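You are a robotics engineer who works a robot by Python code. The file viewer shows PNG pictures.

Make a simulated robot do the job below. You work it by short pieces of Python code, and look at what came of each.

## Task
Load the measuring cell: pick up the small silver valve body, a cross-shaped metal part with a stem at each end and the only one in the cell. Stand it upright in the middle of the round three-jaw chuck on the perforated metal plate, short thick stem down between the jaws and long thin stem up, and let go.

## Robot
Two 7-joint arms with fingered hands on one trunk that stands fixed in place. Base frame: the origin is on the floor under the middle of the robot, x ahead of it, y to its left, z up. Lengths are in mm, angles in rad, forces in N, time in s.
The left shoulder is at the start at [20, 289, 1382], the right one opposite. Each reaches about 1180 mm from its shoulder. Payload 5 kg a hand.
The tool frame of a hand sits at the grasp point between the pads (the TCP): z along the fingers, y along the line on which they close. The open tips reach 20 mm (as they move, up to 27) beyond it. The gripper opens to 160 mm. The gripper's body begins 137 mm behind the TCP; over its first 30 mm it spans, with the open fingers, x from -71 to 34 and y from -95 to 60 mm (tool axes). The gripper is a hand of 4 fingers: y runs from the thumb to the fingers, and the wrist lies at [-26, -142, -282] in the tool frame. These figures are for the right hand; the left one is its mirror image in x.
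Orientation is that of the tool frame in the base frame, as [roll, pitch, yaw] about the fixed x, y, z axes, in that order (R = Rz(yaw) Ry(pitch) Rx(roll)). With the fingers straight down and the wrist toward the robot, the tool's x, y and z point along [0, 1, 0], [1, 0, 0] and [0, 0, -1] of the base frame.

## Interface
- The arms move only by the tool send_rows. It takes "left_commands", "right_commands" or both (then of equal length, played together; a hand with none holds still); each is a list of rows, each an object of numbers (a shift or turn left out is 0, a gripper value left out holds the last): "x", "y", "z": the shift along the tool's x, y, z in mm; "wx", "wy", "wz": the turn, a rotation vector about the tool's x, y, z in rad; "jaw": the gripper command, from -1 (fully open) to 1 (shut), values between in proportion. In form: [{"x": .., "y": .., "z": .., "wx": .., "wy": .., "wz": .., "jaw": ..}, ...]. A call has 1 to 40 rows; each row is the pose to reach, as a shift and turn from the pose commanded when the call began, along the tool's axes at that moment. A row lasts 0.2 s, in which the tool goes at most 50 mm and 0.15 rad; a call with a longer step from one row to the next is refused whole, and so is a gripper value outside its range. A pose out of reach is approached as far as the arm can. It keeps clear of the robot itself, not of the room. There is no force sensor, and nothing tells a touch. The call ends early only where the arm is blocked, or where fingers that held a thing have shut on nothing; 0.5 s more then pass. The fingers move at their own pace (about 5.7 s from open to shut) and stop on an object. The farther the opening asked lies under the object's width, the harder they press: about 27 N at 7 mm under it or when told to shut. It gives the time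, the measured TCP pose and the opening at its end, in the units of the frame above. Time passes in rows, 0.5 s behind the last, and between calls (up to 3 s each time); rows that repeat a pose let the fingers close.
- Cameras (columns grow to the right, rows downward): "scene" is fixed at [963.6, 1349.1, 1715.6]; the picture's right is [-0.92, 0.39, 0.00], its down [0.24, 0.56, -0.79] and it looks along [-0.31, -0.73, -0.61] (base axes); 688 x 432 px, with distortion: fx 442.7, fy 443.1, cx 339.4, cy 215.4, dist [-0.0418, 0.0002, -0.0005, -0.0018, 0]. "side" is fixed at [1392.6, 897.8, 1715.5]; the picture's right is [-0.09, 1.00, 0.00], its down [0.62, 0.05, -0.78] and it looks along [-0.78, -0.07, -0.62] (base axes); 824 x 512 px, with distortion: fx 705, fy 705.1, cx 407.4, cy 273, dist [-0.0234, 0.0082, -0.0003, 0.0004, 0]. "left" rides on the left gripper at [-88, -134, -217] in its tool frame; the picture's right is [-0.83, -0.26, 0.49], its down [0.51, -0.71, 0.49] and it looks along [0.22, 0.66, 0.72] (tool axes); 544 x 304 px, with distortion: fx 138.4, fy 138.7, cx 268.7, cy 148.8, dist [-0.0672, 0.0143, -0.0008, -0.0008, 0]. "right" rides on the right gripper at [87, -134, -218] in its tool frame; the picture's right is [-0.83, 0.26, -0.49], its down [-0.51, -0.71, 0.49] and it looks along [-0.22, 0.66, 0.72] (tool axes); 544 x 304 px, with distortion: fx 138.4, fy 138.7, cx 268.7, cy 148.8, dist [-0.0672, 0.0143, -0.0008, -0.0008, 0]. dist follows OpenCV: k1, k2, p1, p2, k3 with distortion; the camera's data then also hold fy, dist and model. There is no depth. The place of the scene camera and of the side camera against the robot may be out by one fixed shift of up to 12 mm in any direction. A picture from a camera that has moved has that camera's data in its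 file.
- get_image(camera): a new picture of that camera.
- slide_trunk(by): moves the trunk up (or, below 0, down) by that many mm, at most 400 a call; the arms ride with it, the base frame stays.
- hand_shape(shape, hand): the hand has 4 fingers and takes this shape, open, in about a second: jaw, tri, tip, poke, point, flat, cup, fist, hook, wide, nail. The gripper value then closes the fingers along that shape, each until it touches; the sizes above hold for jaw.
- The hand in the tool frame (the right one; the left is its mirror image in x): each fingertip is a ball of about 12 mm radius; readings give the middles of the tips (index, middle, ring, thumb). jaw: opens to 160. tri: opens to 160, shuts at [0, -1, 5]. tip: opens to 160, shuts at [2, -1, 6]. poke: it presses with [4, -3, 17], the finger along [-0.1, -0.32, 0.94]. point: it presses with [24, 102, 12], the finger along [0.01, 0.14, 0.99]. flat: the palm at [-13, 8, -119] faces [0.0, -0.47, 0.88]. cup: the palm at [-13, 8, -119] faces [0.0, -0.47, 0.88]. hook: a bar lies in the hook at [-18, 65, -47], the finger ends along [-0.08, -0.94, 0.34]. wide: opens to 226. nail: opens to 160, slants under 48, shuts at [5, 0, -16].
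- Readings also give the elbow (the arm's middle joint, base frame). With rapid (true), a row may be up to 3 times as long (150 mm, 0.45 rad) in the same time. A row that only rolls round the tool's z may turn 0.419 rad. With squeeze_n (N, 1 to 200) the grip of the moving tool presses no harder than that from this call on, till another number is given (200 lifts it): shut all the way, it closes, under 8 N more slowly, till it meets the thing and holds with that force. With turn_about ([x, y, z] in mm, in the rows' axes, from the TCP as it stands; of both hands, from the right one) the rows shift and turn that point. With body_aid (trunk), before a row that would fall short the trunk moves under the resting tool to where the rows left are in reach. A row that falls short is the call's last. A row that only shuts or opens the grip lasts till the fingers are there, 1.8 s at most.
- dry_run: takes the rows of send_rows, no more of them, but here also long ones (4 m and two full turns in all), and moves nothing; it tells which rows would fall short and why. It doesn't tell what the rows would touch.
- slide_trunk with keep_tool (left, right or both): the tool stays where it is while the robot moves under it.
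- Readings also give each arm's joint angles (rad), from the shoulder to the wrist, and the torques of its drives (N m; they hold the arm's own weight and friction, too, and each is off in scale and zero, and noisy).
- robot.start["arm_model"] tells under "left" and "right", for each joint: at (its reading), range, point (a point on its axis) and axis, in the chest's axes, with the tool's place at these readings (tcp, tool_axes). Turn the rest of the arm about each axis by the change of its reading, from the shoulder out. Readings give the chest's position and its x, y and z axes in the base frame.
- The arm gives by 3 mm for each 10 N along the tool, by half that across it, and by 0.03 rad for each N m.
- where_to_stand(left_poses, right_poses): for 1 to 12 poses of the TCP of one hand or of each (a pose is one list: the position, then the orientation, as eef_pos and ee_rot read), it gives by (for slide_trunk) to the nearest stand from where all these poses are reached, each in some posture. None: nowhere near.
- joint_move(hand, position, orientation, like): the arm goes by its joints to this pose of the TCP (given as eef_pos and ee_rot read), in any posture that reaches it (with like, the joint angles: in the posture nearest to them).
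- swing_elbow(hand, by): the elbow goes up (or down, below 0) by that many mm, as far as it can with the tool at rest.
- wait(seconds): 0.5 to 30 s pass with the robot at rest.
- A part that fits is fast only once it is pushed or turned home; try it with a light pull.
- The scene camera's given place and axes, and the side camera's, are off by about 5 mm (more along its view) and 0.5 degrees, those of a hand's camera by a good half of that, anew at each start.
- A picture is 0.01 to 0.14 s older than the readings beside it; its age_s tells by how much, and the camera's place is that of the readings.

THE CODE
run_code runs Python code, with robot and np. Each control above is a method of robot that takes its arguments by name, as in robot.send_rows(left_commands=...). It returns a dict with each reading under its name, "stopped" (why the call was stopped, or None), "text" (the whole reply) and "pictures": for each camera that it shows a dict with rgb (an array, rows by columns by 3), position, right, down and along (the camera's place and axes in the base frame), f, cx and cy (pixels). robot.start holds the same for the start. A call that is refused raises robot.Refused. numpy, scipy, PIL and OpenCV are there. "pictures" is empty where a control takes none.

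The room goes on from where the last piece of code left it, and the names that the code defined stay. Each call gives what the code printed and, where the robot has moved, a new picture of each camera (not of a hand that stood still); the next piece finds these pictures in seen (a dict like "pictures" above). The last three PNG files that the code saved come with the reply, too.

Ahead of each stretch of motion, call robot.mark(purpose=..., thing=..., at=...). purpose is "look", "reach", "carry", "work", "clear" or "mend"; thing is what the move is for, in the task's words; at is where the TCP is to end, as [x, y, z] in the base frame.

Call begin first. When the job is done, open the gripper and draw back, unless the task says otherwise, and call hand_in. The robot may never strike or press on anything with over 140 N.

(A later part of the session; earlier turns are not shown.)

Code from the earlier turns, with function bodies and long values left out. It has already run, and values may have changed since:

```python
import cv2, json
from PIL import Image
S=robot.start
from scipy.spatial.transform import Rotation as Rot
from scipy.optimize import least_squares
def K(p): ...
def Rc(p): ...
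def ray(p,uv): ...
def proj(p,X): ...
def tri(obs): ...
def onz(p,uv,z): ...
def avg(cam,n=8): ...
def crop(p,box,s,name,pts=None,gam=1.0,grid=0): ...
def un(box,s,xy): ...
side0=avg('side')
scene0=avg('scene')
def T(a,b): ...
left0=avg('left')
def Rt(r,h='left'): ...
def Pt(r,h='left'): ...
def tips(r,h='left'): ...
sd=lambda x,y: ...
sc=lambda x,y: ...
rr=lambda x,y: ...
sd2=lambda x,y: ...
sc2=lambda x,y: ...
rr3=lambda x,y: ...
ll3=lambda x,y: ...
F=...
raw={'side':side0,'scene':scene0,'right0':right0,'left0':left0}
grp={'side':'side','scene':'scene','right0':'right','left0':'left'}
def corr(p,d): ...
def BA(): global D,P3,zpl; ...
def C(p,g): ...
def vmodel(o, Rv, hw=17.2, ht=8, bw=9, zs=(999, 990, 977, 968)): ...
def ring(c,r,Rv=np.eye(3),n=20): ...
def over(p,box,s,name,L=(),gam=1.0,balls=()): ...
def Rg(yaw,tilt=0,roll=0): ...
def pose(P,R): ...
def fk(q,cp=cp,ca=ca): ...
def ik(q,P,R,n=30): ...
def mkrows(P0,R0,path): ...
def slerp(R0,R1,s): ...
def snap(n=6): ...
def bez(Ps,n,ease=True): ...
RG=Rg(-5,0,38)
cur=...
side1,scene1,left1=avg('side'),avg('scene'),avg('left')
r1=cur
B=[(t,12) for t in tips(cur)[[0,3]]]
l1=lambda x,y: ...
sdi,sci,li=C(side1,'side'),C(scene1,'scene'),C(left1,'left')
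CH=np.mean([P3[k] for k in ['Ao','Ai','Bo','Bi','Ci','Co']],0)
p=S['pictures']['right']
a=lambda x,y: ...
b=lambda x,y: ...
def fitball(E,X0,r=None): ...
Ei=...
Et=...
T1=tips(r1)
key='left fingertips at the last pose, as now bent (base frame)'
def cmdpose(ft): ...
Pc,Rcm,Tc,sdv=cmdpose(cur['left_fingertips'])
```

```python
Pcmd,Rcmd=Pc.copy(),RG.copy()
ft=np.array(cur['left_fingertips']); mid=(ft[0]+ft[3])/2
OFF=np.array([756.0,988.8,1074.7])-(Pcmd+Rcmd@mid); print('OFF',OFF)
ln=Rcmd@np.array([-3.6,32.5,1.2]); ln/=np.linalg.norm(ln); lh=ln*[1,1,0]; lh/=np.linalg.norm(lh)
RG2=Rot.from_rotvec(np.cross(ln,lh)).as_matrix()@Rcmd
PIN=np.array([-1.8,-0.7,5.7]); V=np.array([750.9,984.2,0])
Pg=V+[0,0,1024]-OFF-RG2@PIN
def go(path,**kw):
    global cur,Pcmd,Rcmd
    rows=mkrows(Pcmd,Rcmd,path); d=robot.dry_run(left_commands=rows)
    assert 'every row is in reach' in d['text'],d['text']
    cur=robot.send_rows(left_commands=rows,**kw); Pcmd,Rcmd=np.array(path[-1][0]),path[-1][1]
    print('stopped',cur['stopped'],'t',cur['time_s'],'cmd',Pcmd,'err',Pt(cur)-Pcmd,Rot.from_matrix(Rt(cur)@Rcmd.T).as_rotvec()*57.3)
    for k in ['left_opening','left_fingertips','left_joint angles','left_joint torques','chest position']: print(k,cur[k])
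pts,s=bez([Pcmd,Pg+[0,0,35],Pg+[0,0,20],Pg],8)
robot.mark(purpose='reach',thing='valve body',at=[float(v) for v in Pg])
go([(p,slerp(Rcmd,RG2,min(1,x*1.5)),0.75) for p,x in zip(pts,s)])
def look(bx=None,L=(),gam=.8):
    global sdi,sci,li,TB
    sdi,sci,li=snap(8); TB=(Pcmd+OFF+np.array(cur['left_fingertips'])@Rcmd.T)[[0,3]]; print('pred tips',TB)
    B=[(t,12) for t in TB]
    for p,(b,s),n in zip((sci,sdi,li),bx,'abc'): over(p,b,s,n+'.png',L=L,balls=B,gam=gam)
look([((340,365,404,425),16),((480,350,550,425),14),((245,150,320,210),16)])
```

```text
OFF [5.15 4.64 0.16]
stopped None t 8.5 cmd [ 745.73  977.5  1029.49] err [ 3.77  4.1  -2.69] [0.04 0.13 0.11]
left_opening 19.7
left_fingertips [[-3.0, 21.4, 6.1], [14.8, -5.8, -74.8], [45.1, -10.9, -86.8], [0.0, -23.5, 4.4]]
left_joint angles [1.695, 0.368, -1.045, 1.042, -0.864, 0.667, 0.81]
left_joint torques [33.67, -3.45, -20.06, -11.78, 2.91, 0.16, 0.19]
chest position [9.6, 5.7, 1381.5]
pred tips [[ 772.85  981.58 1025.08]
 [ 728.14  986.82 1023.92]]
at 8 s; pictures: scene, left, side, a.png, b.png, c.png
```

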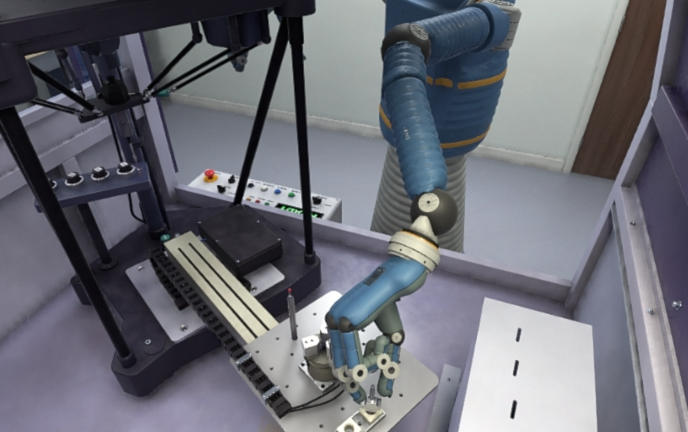

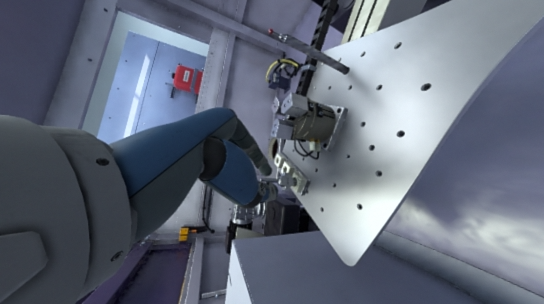

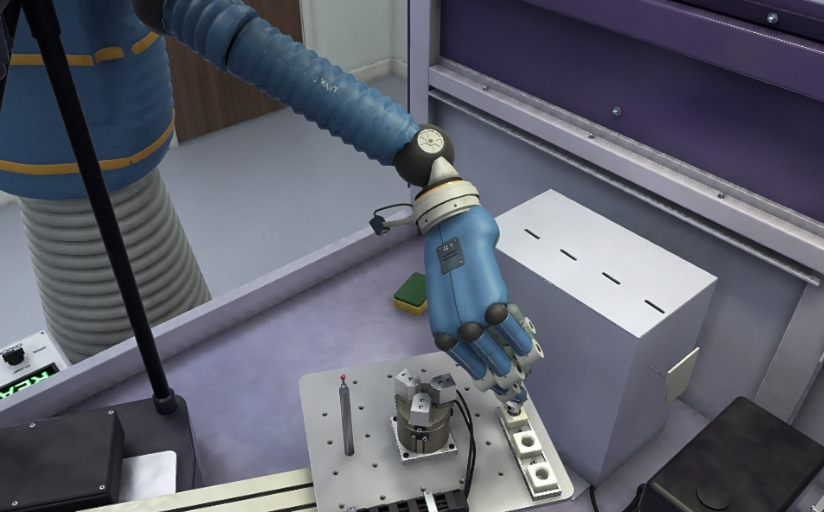

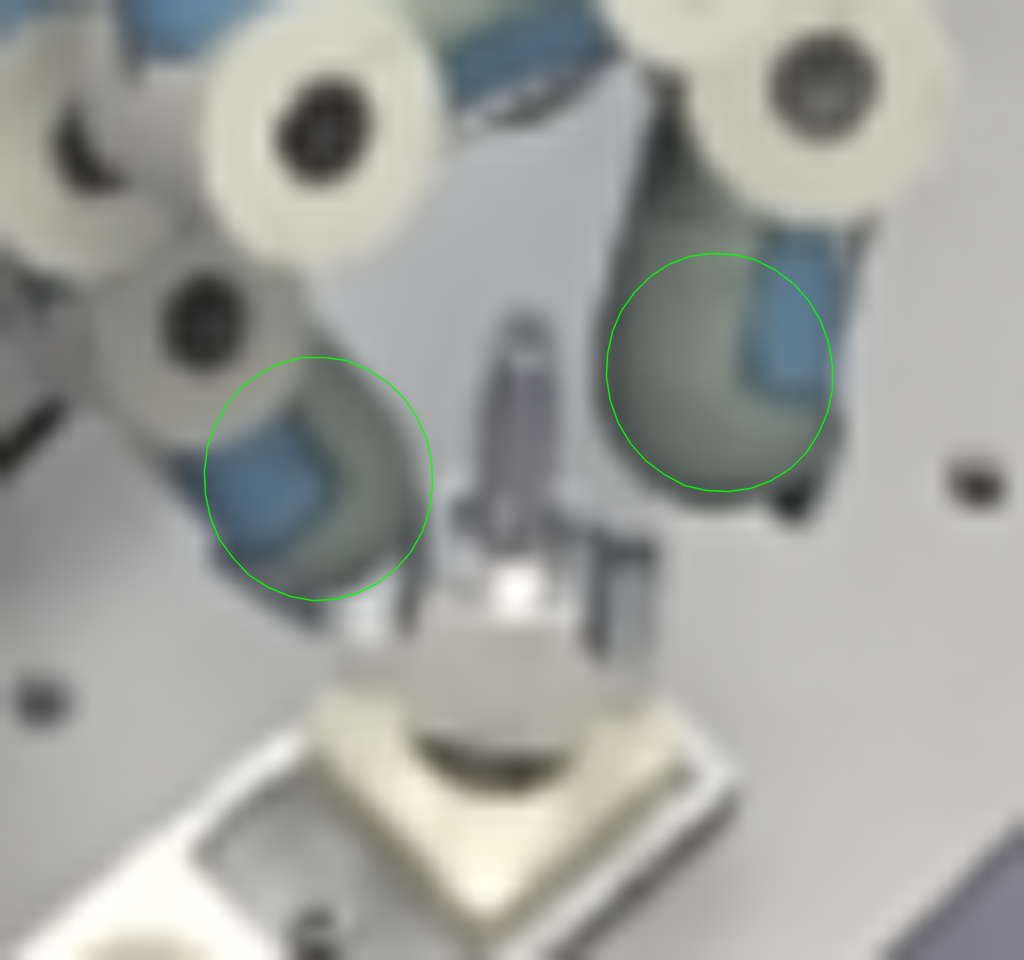

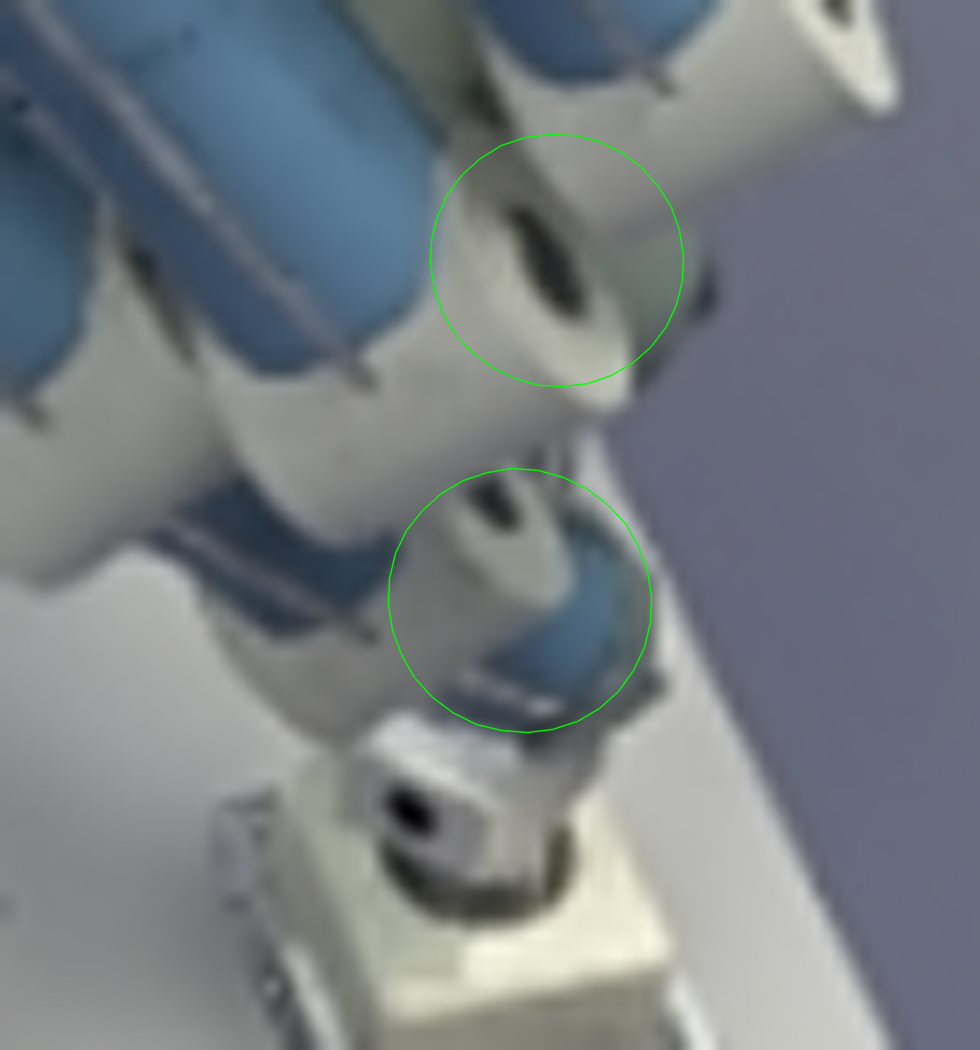

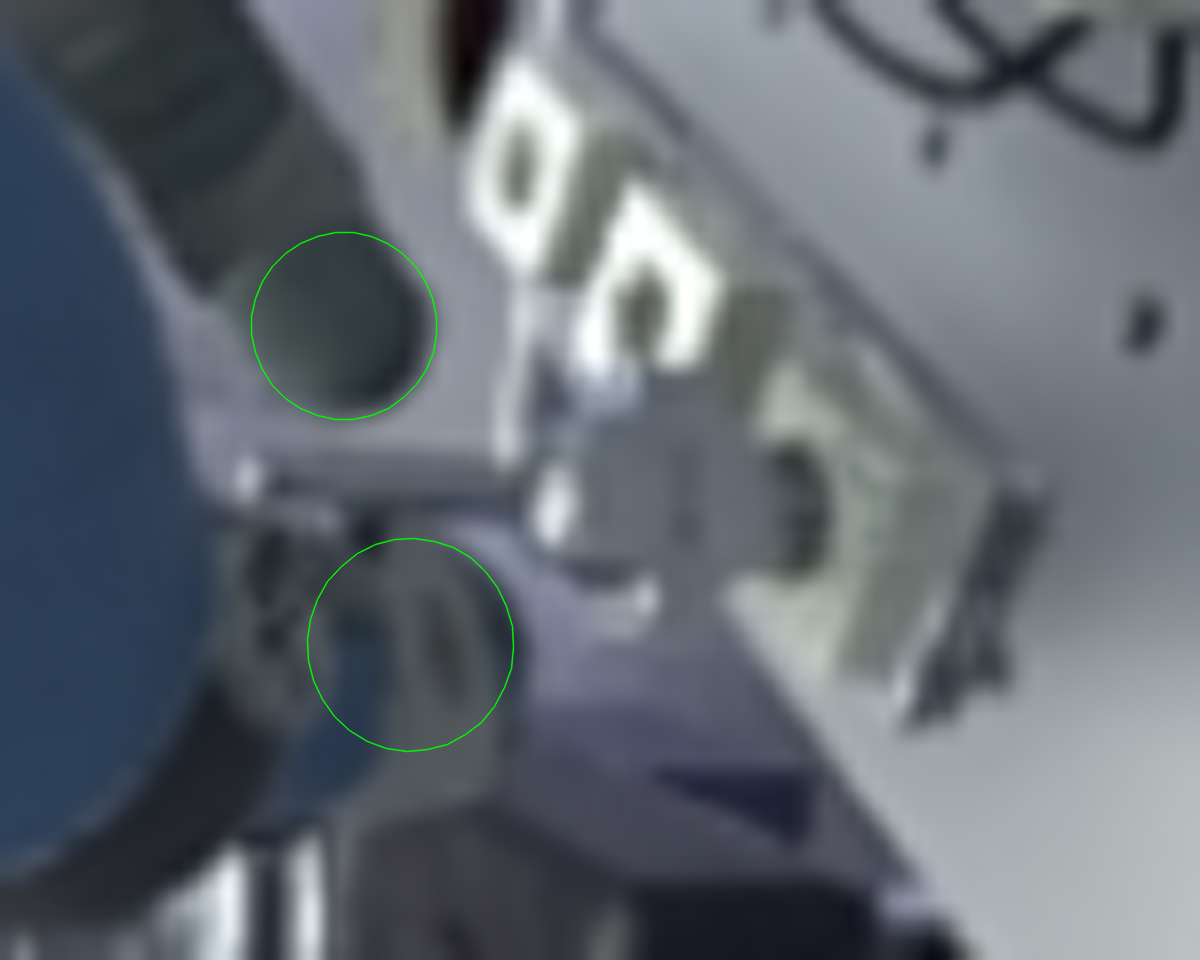

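```python
robot.mark(purpose='reach',thing='valve body',at=[float(v) for v in Pcmd])
go([(Pcmd,Rcmd,1.0)],squeeze_n=12)
BX=[((340,365,404,425),16),((480,350,550,425),14),((245,150,320,210),16)]
look(BX)
```

```text
stopped None t 10.9 cmd [ 745.73  977.5  1029.49] err [1.67 0.1  0.51] [ 0.15 -0.    0.06]
left_opening 2.4
left_fingertips [[-3.0, 13.5, 7.6], [15.7, -4.3, -91.2], [45.0, -6.8, -103.4], [0.6, -13.6, 4.7]]
left_joint angles [1.702, 0.36, -1.049, 1.065, -0.852, 0.674, 0.794]
left_joint torques [33.95, -3.36, -20.61, -11.88, 2.9, 0.15, 0.2]
chest position [9.7, 5.5, 1381.5]
pred tips [[ 765.21  983.16 1023.14]
 [ 738.    986.62 1025.01]]
at 11 s; pictures: scene, left, side, a.png, b.png, c.png
```

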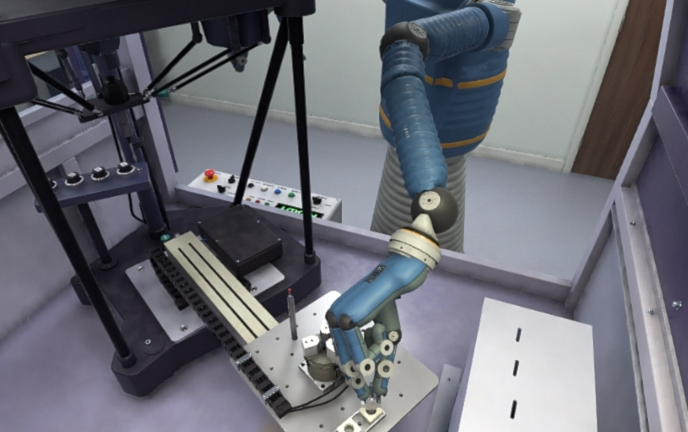

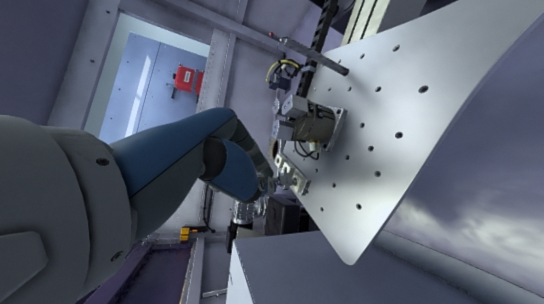

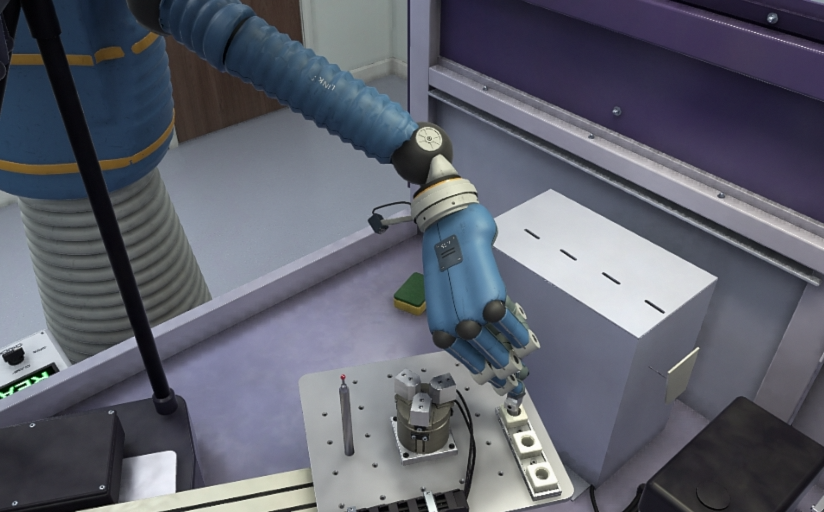

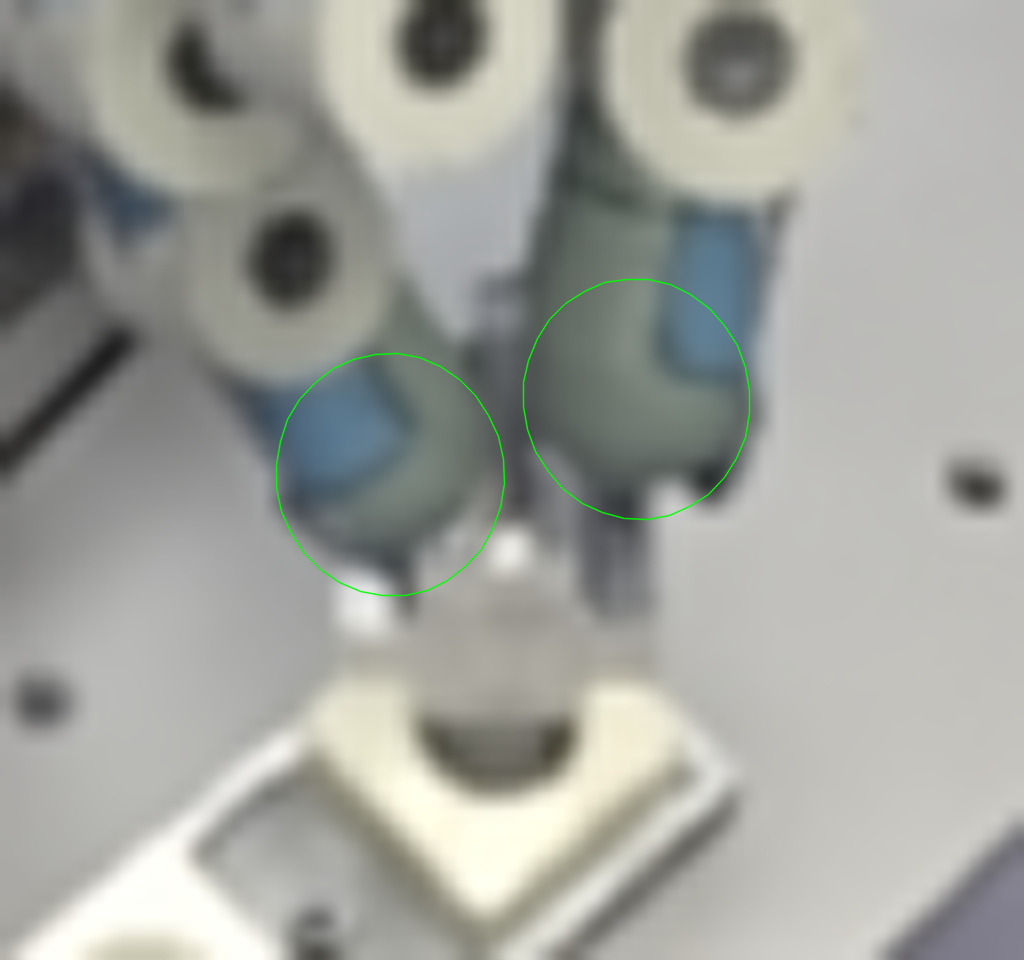

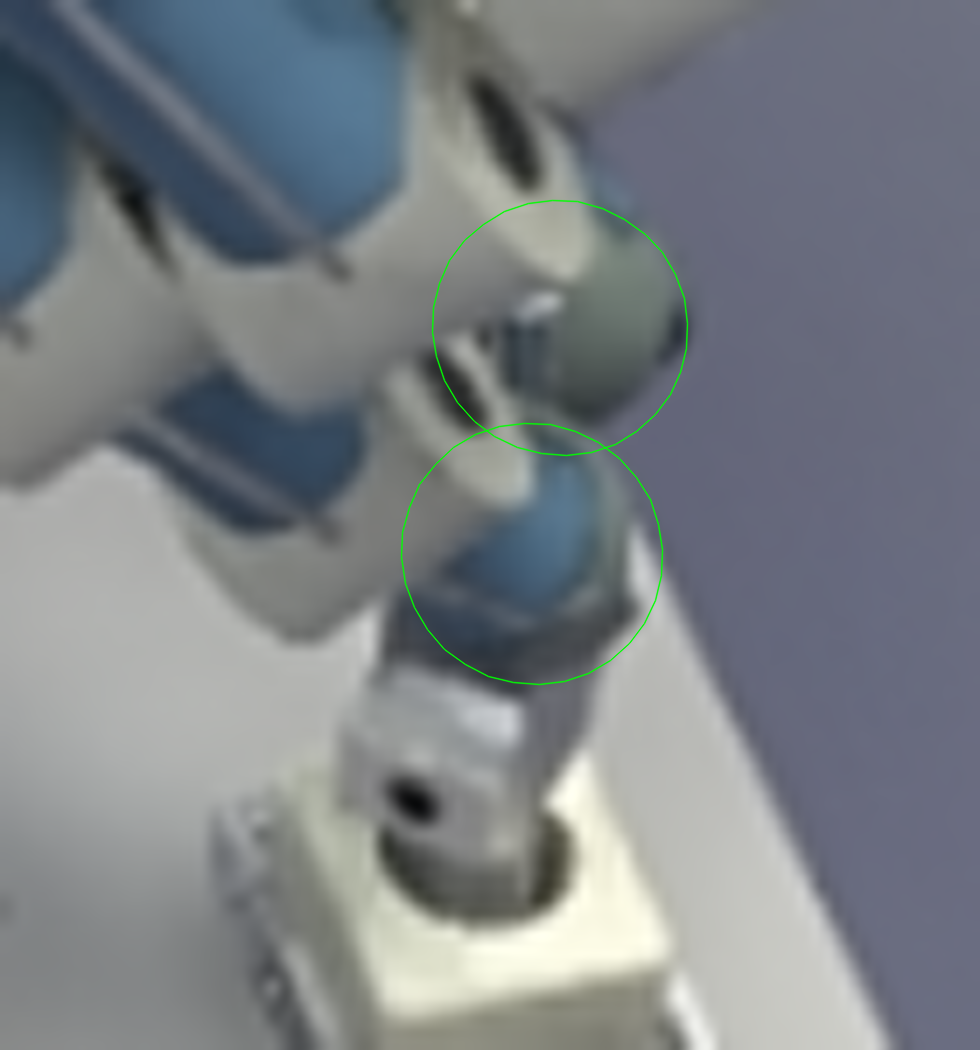

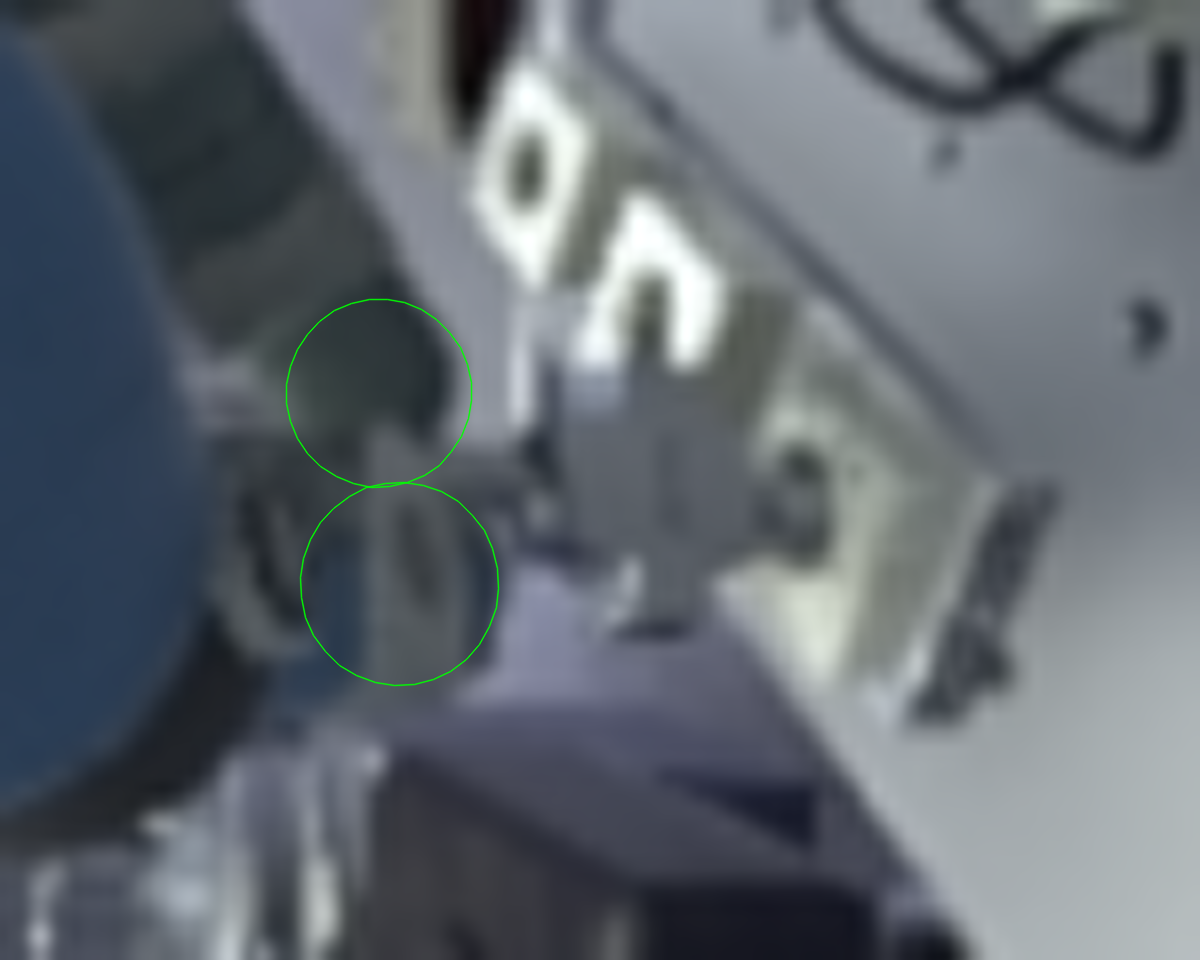

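```python
Pgrasp=Pcmd.copy()
robot.mark(purpose='carry',thing='valve body',at=[float(v) for v in Pgrasp+[CH[0]-V[0],CH[1]-V[1],68]])
go([(Pgrasp+[0,0.5,z],Rcmd) for z in (3,9,17,27,38,48,55)])
look([((335,345,405,425),13),((480,325,560,425),10),((245,145,335,215),14)])
```

```text
stopped None t 12.8 cmd [ 745.73  978.   1084.49] err [-0.63 -1.8   0.71] [0.03 0.04 0.09]
left_opening 2.4
left_fingertips [[-3.0, 13.5, 7.6], [15.7, -4.3, -91.2], [45.0, -6.8, -103.4], [0.6, -13.6, 4.7]]
left_joint angles [1.791, 0.34, -1.087, 1.103, -0.953, 0.693, 0.855]
left_joint torques [34.29, -6.21, -20.98, -11.95, 2.89, -0.17, 0.22]
chest position [9.6, 5.5, 1381.5]
pred tips [[ 765.21  983.66 1078.14]
 [ 738.    987.12 1080.01]]
at 13 s; pictures: scene, left, side, a.png, b.png, c.png
```

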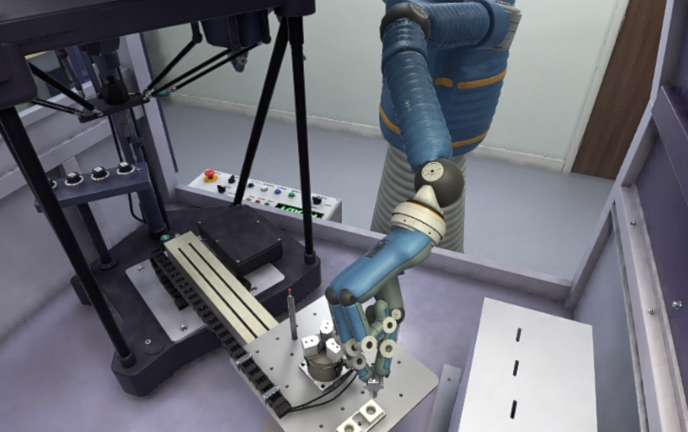

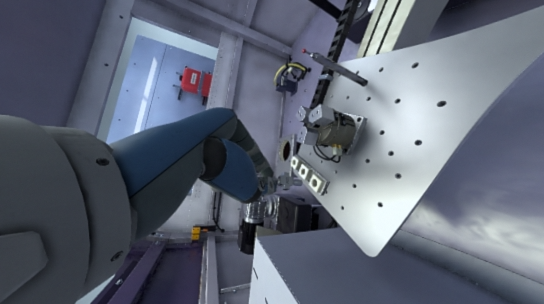

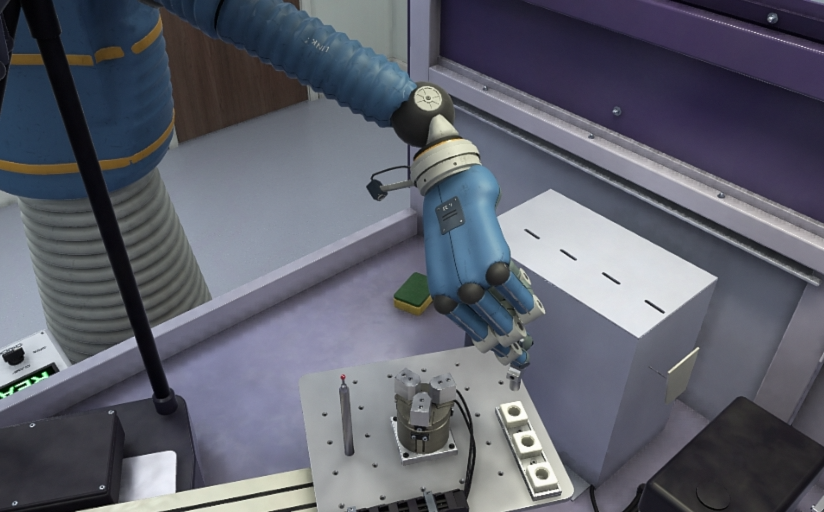

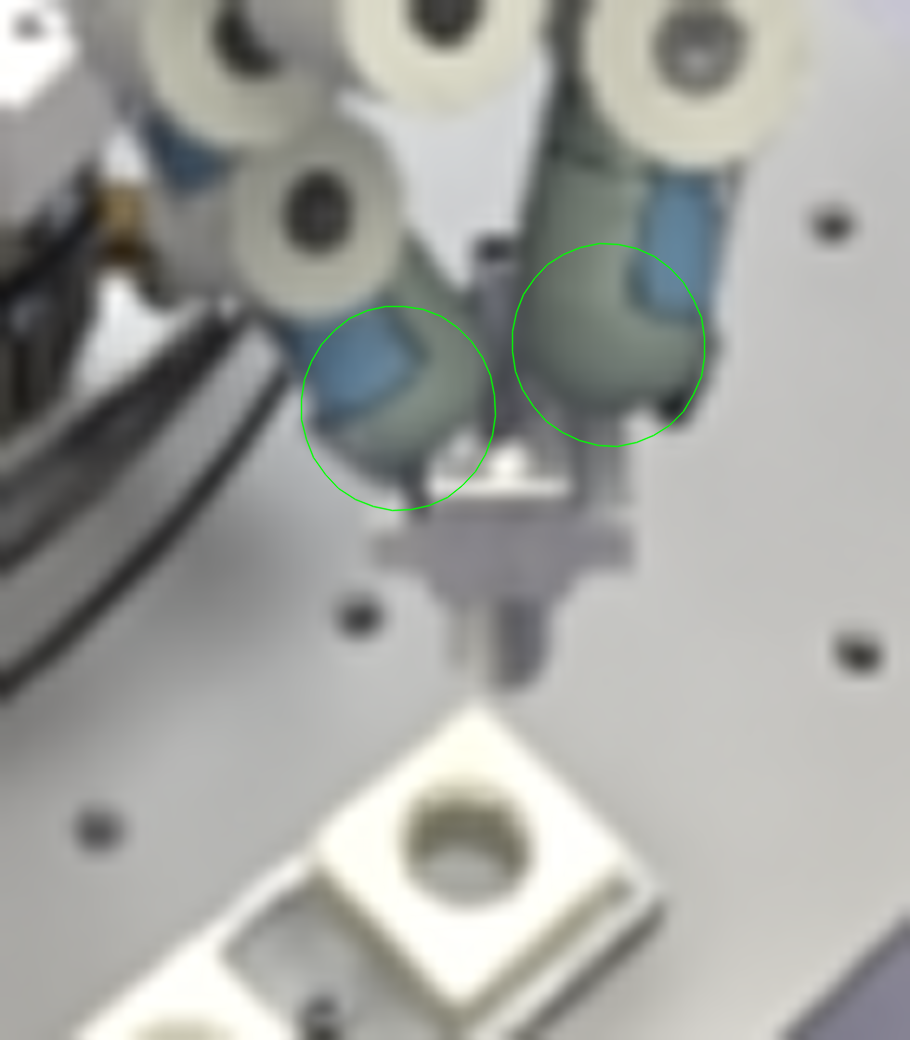

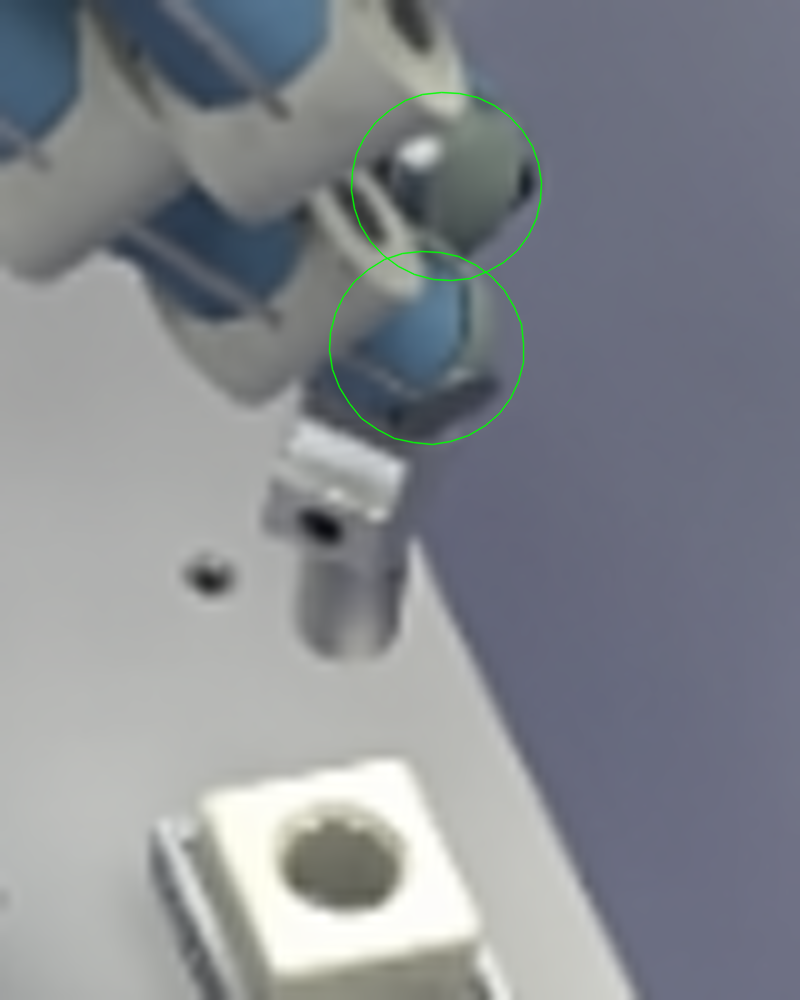

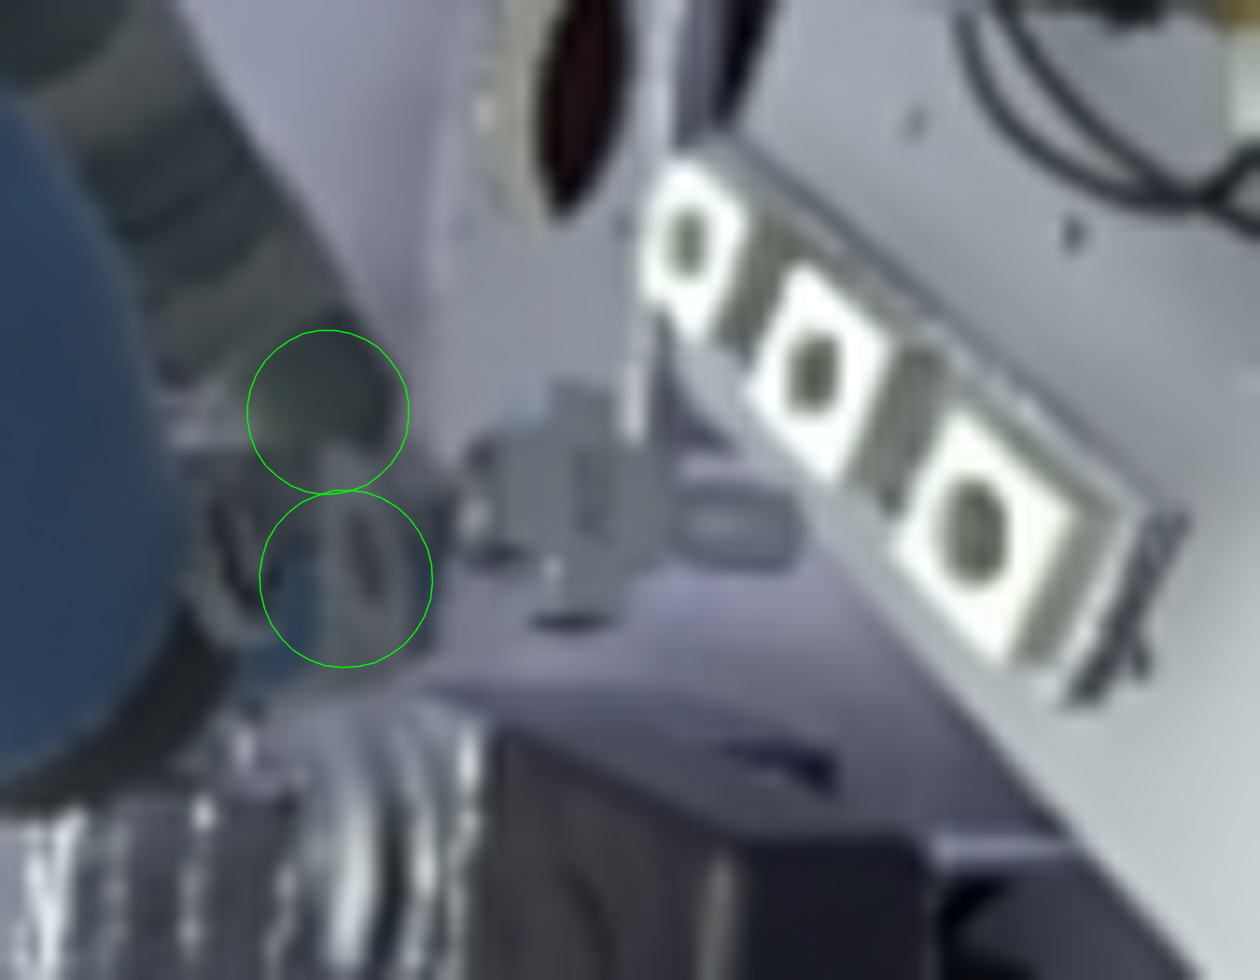

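```python
def blob(p,uv,rad=3):
    g=np.asarray(p['rgb']).mean(2); u=np.array(uv,float)
    for _ in range(3):
        x,y=np.round(u).astype(int)
        if x<rad+1 or y<rad+1 or x>g.shape[1]-rad-2 or y>g.shape[0]-rad-2: return None
        w=g[y-rad:y+rad+1,x-rad:x+rad+1]; bd=np.r_[w[0],w[-1],w[:,0],w[:,-1]]; bg=np.median(bd); c=bg-w.min()
        if c<15: return None
        m=np.clip(bg-w-.3*c,0,None); yy,xx=np.mgrid[-rad:rad+1,-rad:rad+1]; u=np.array([x+(m*xx).sum()/m.sum(),y+(m*yy).sum()/m.sum()])
    return u if bd.std()<.2*c else None
def reloc(p):
    names=[n for n in P3 if n[0]=='h']; ob=[]
    for n in names:
        dist=np.linalg.norm(P3[n]-p['position']); u0=proj(p,P3[n])[0]; sz=np.linalg.norm(proj(p,P3[n]+[3,0,0])[0]-u0)
        u=blob(p,u0,int(3+sz*1.3))
        if u is not None and np.linalg.norm(u-u0)<4: ob.append((P3[n],u))
    X=np.array([o[0] for o in ob]);U=np.array([o[1] for o in ob])
    s=least_squares(lambda d:np.r_[((proj(corr(p,d),X)-U)/.25).ravel(),d[:3]/1.5,d[3:]/.003],np.zeros(6),x_scale=[1,1,1,.002,.002,.002],loss='soft_l1')
    print('reloc',len(ob),s.x[:3],np.degrees(s.x[3:]),'rms',round(np.std(s.fun[:-6])*.25,2)); return corr(p,s.x)
lr=reloc(li)
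a=lambda x,y:(sci,un((335,345),13,(x,y))); b=lambda x,y:(sdi,un((480,325),10,(x,y))); c=lambda x,y:(lr,un((245,145),14,(x,y)))
tp,e=tri([a(494,251),b(419,152)]); print('tip',tp,e)
bt,e=tri([a(496,652),b(347,627),c(785,530)]); print('bottom',bt,e,tp-bt,np.linalg.norm(tp-bt))
print('sock1',tri([a(467,845),b(341,857),c(974,530)]))
def Rax(ax,yaw=-30):
    ax=ax/np.linalg.norm(ax); return Rot.from_rotvec(np.cross([0,0,1],ax)).as_matrix()@Rot.from_euler('z',yaw,degrees=True).as_matrix()
def vm(tp,ax,yaw=-30,Lg=90):
    R=Rax(ax,yaw); z=R[:,2]
    return np.r_[vmodel(tp-51*z,R,zs=(999,990,980,971))[:-1],[[tp,tp-Lg*z]],ring(tp-Lg*z,6.3,R),ring(tp-70*z,6.3,R),ring(tp,2.5,R)]
L=vm(tp,tp-bt)
for p,(bb,s),n in zip((sci,sdi,lr),[((335,345,405,425),13),((480,325,560,425),10),((245,145,335,215),14)],'abc'): over(p,bb,s,n+'.png',L=L,gam=.9)
```

```text
reloc 15 [ 0.05 -0.31 -0.04] [-0.    0.03  0.01] rms 0.19
tip [ 751.84  981.05 1099.16] [0.3, 0.3]
bottom [ 746.74  981.19 1005.96] [0.1, 0.1, 0.04] [ 5.1  -0.14 93.2 ] 93.33819168327247
sock1 (array([750.82, 984.02, 964.36]), [0.28, 0.18, 0.44])
at 13 s; pictures: a.png, b.png, c.png
```

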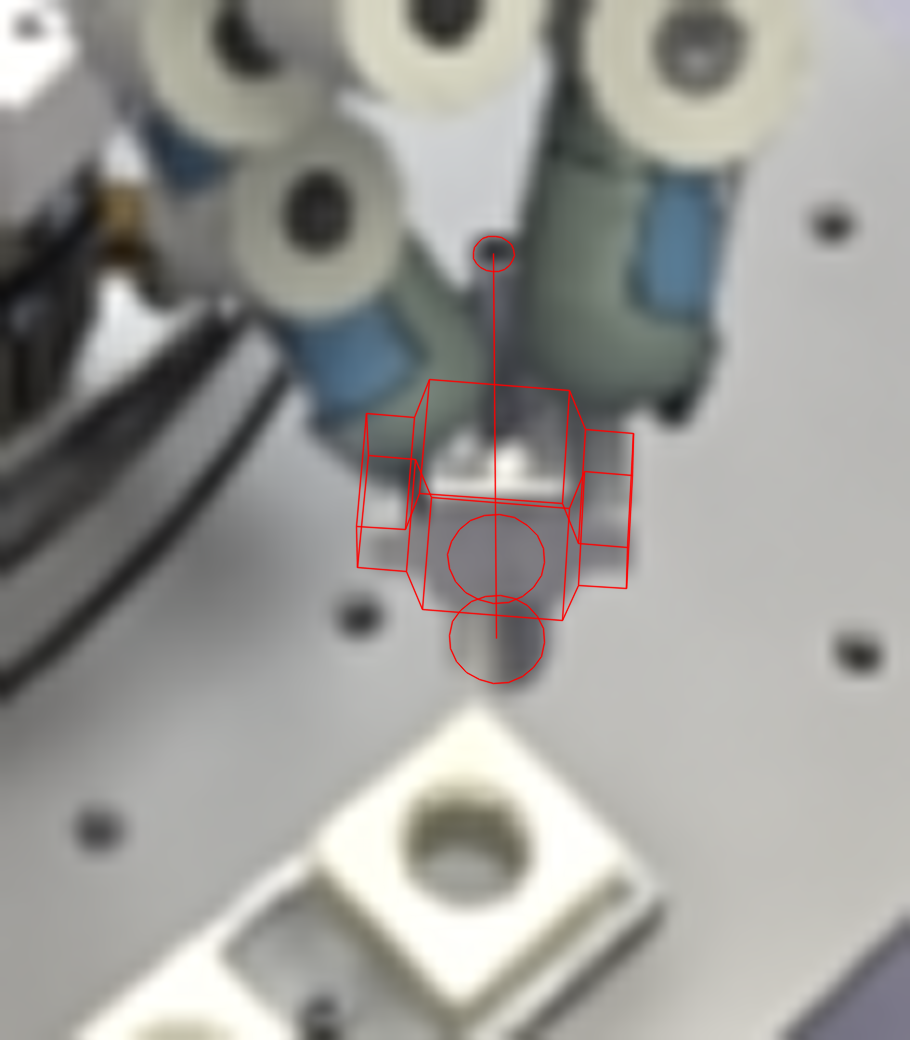

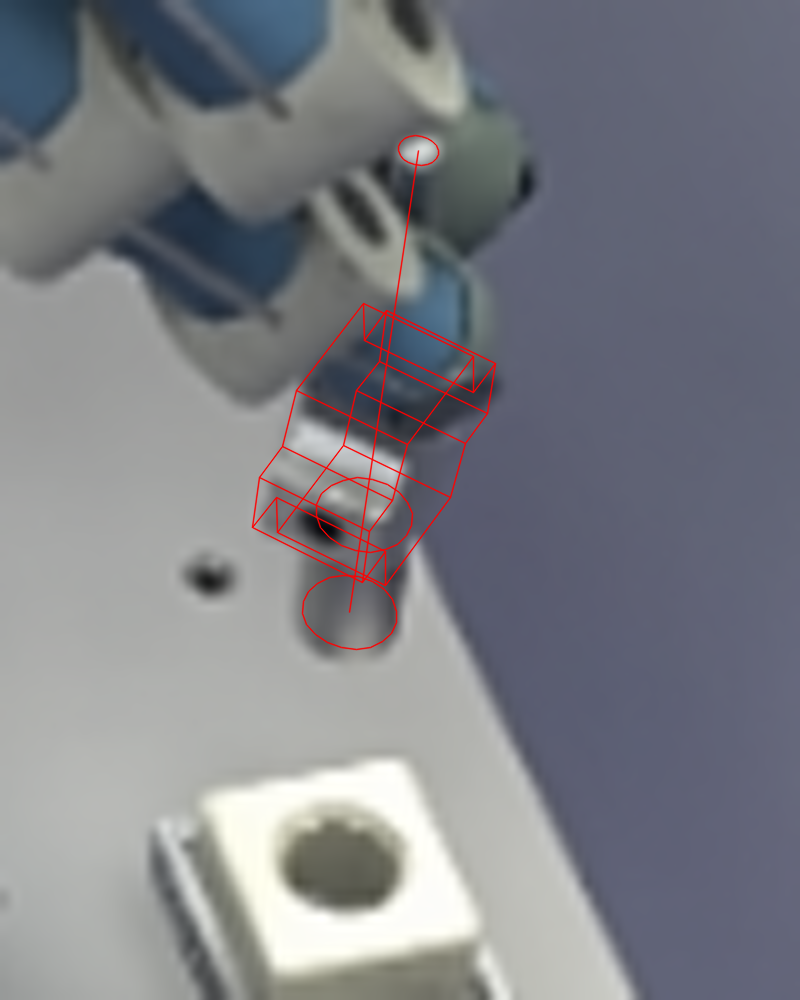

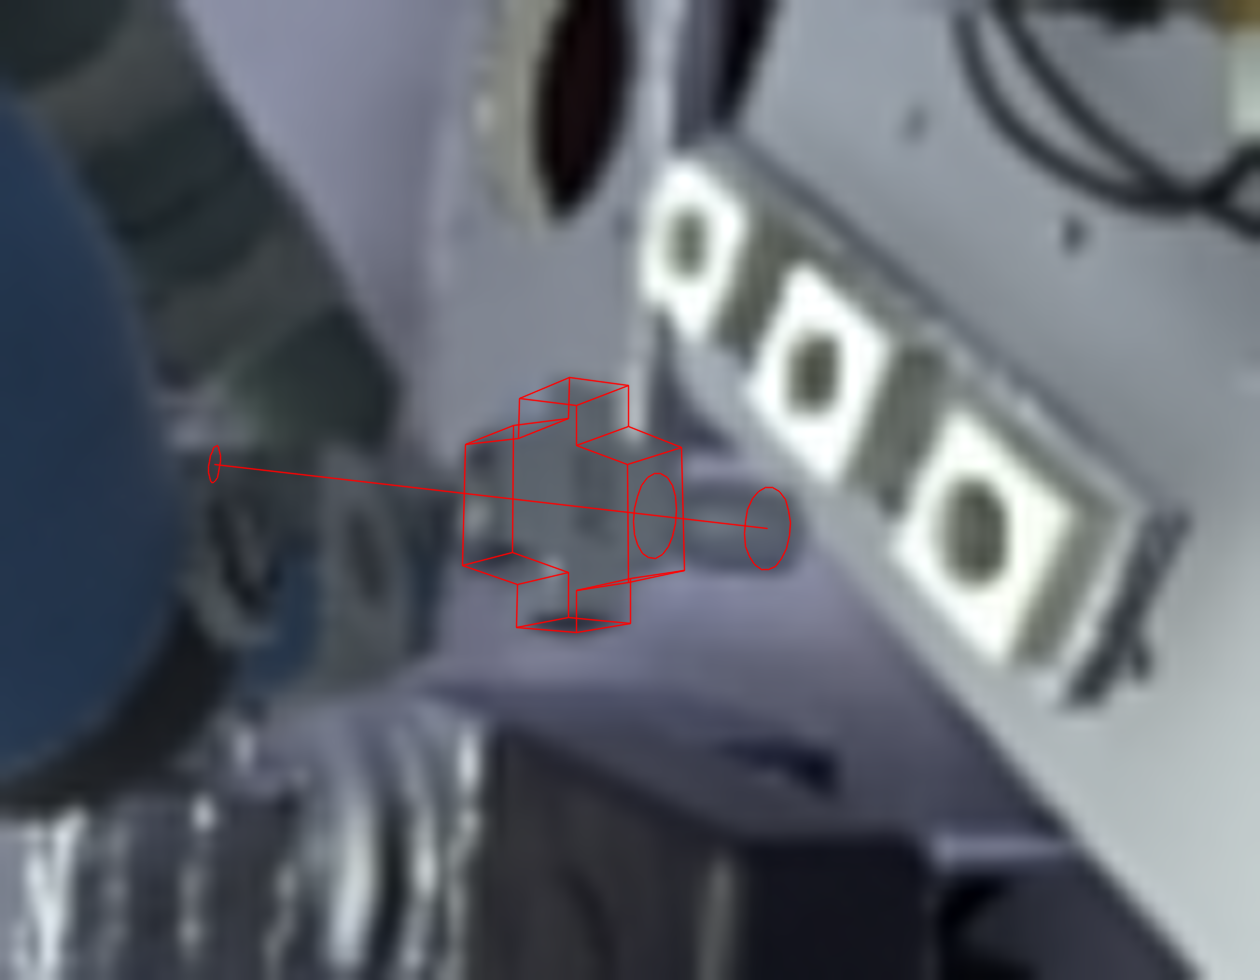

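```python
sd2_,sc2_,l2_=snap(24); l2r=reloc(l2_); tp2,bt2,P2cmd,R2cmd,r2=tp.copy(),bt.copy(),Pcmd.copy(),Rcmd.copy(),cur
def rect(p,o,ex,ey,hx,hy,s=12,gam=1,grid=5,norm=True):
    xs=np.arange(-hx*s,hx*s+1)/s; ys=np.arange(hy*s,-hy*s-1,-1)/s; X,Y=np.meshgrid(xs,ys)
    uv=proj(p,o+X.ravel()[:,None]*ex+Y.ravel()[:,None]*ey).reshape(*X.shape,2).astype(np.float32)
    im=cv2.remap(np.asarray(p['rgb']).astype(np.float32),uv[...,0],uv[...,1],cv2.INTER_LANCZOS4)
    if norm: lo,hi=np.percentile(im,[1,99]); im=(im-lo)/(hi-lo)*255
    im=np.ascontiguousarray((255*(np.clip(im,0,255)/255)**gam).astype(np.uint8))
    for x in range(-(hx//grid)*grid,hx+1,grid):
        for y in range(-(hy//grid)*grid,hy+1,grid): cv2.circle(im,(int((x+hx)*s),int((hy-y)*s)),3 if x==y==0 else 1,(255,0,0),-1)
    return im
ex,ey=np.eye(3)[:2]
Image.fromarray(np.hstack([rect(C(side0,'side'),CH,ex,ey,25,25),rect(C(scene0,'scene'),CH,ex,ey,25,25,gam=2.2),rect(C(left1,'left'),CH,ex,ey,25,25)])).save('a.png')
Rv=Rax(tp-bt,-26); o=tp-56*Rv[:,2]
Image.fromarray(np.hstack([rect(sc2_,o+7.5*Rv[:,1],-Rv[:,0],Rv[:,2],24,42),rect(l2r,o-7.5*Rv[:,1],Rv[:,0],Rv[:,2],24,42),rect(sd2_,o+7.5*Rv[:,1],-Rv[:,0],Rv[:,2],24,42)])).save('b.png')
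crop(sd2_,(500,355,535,397),24,'c.png',gam=.8)
```

```text
reloc 15 [ 0.05 -0.31 -0.04] [-0.    0.03  0.01] rms 0.19
at 13 s; pictures: a.png, b.png, c.png
```

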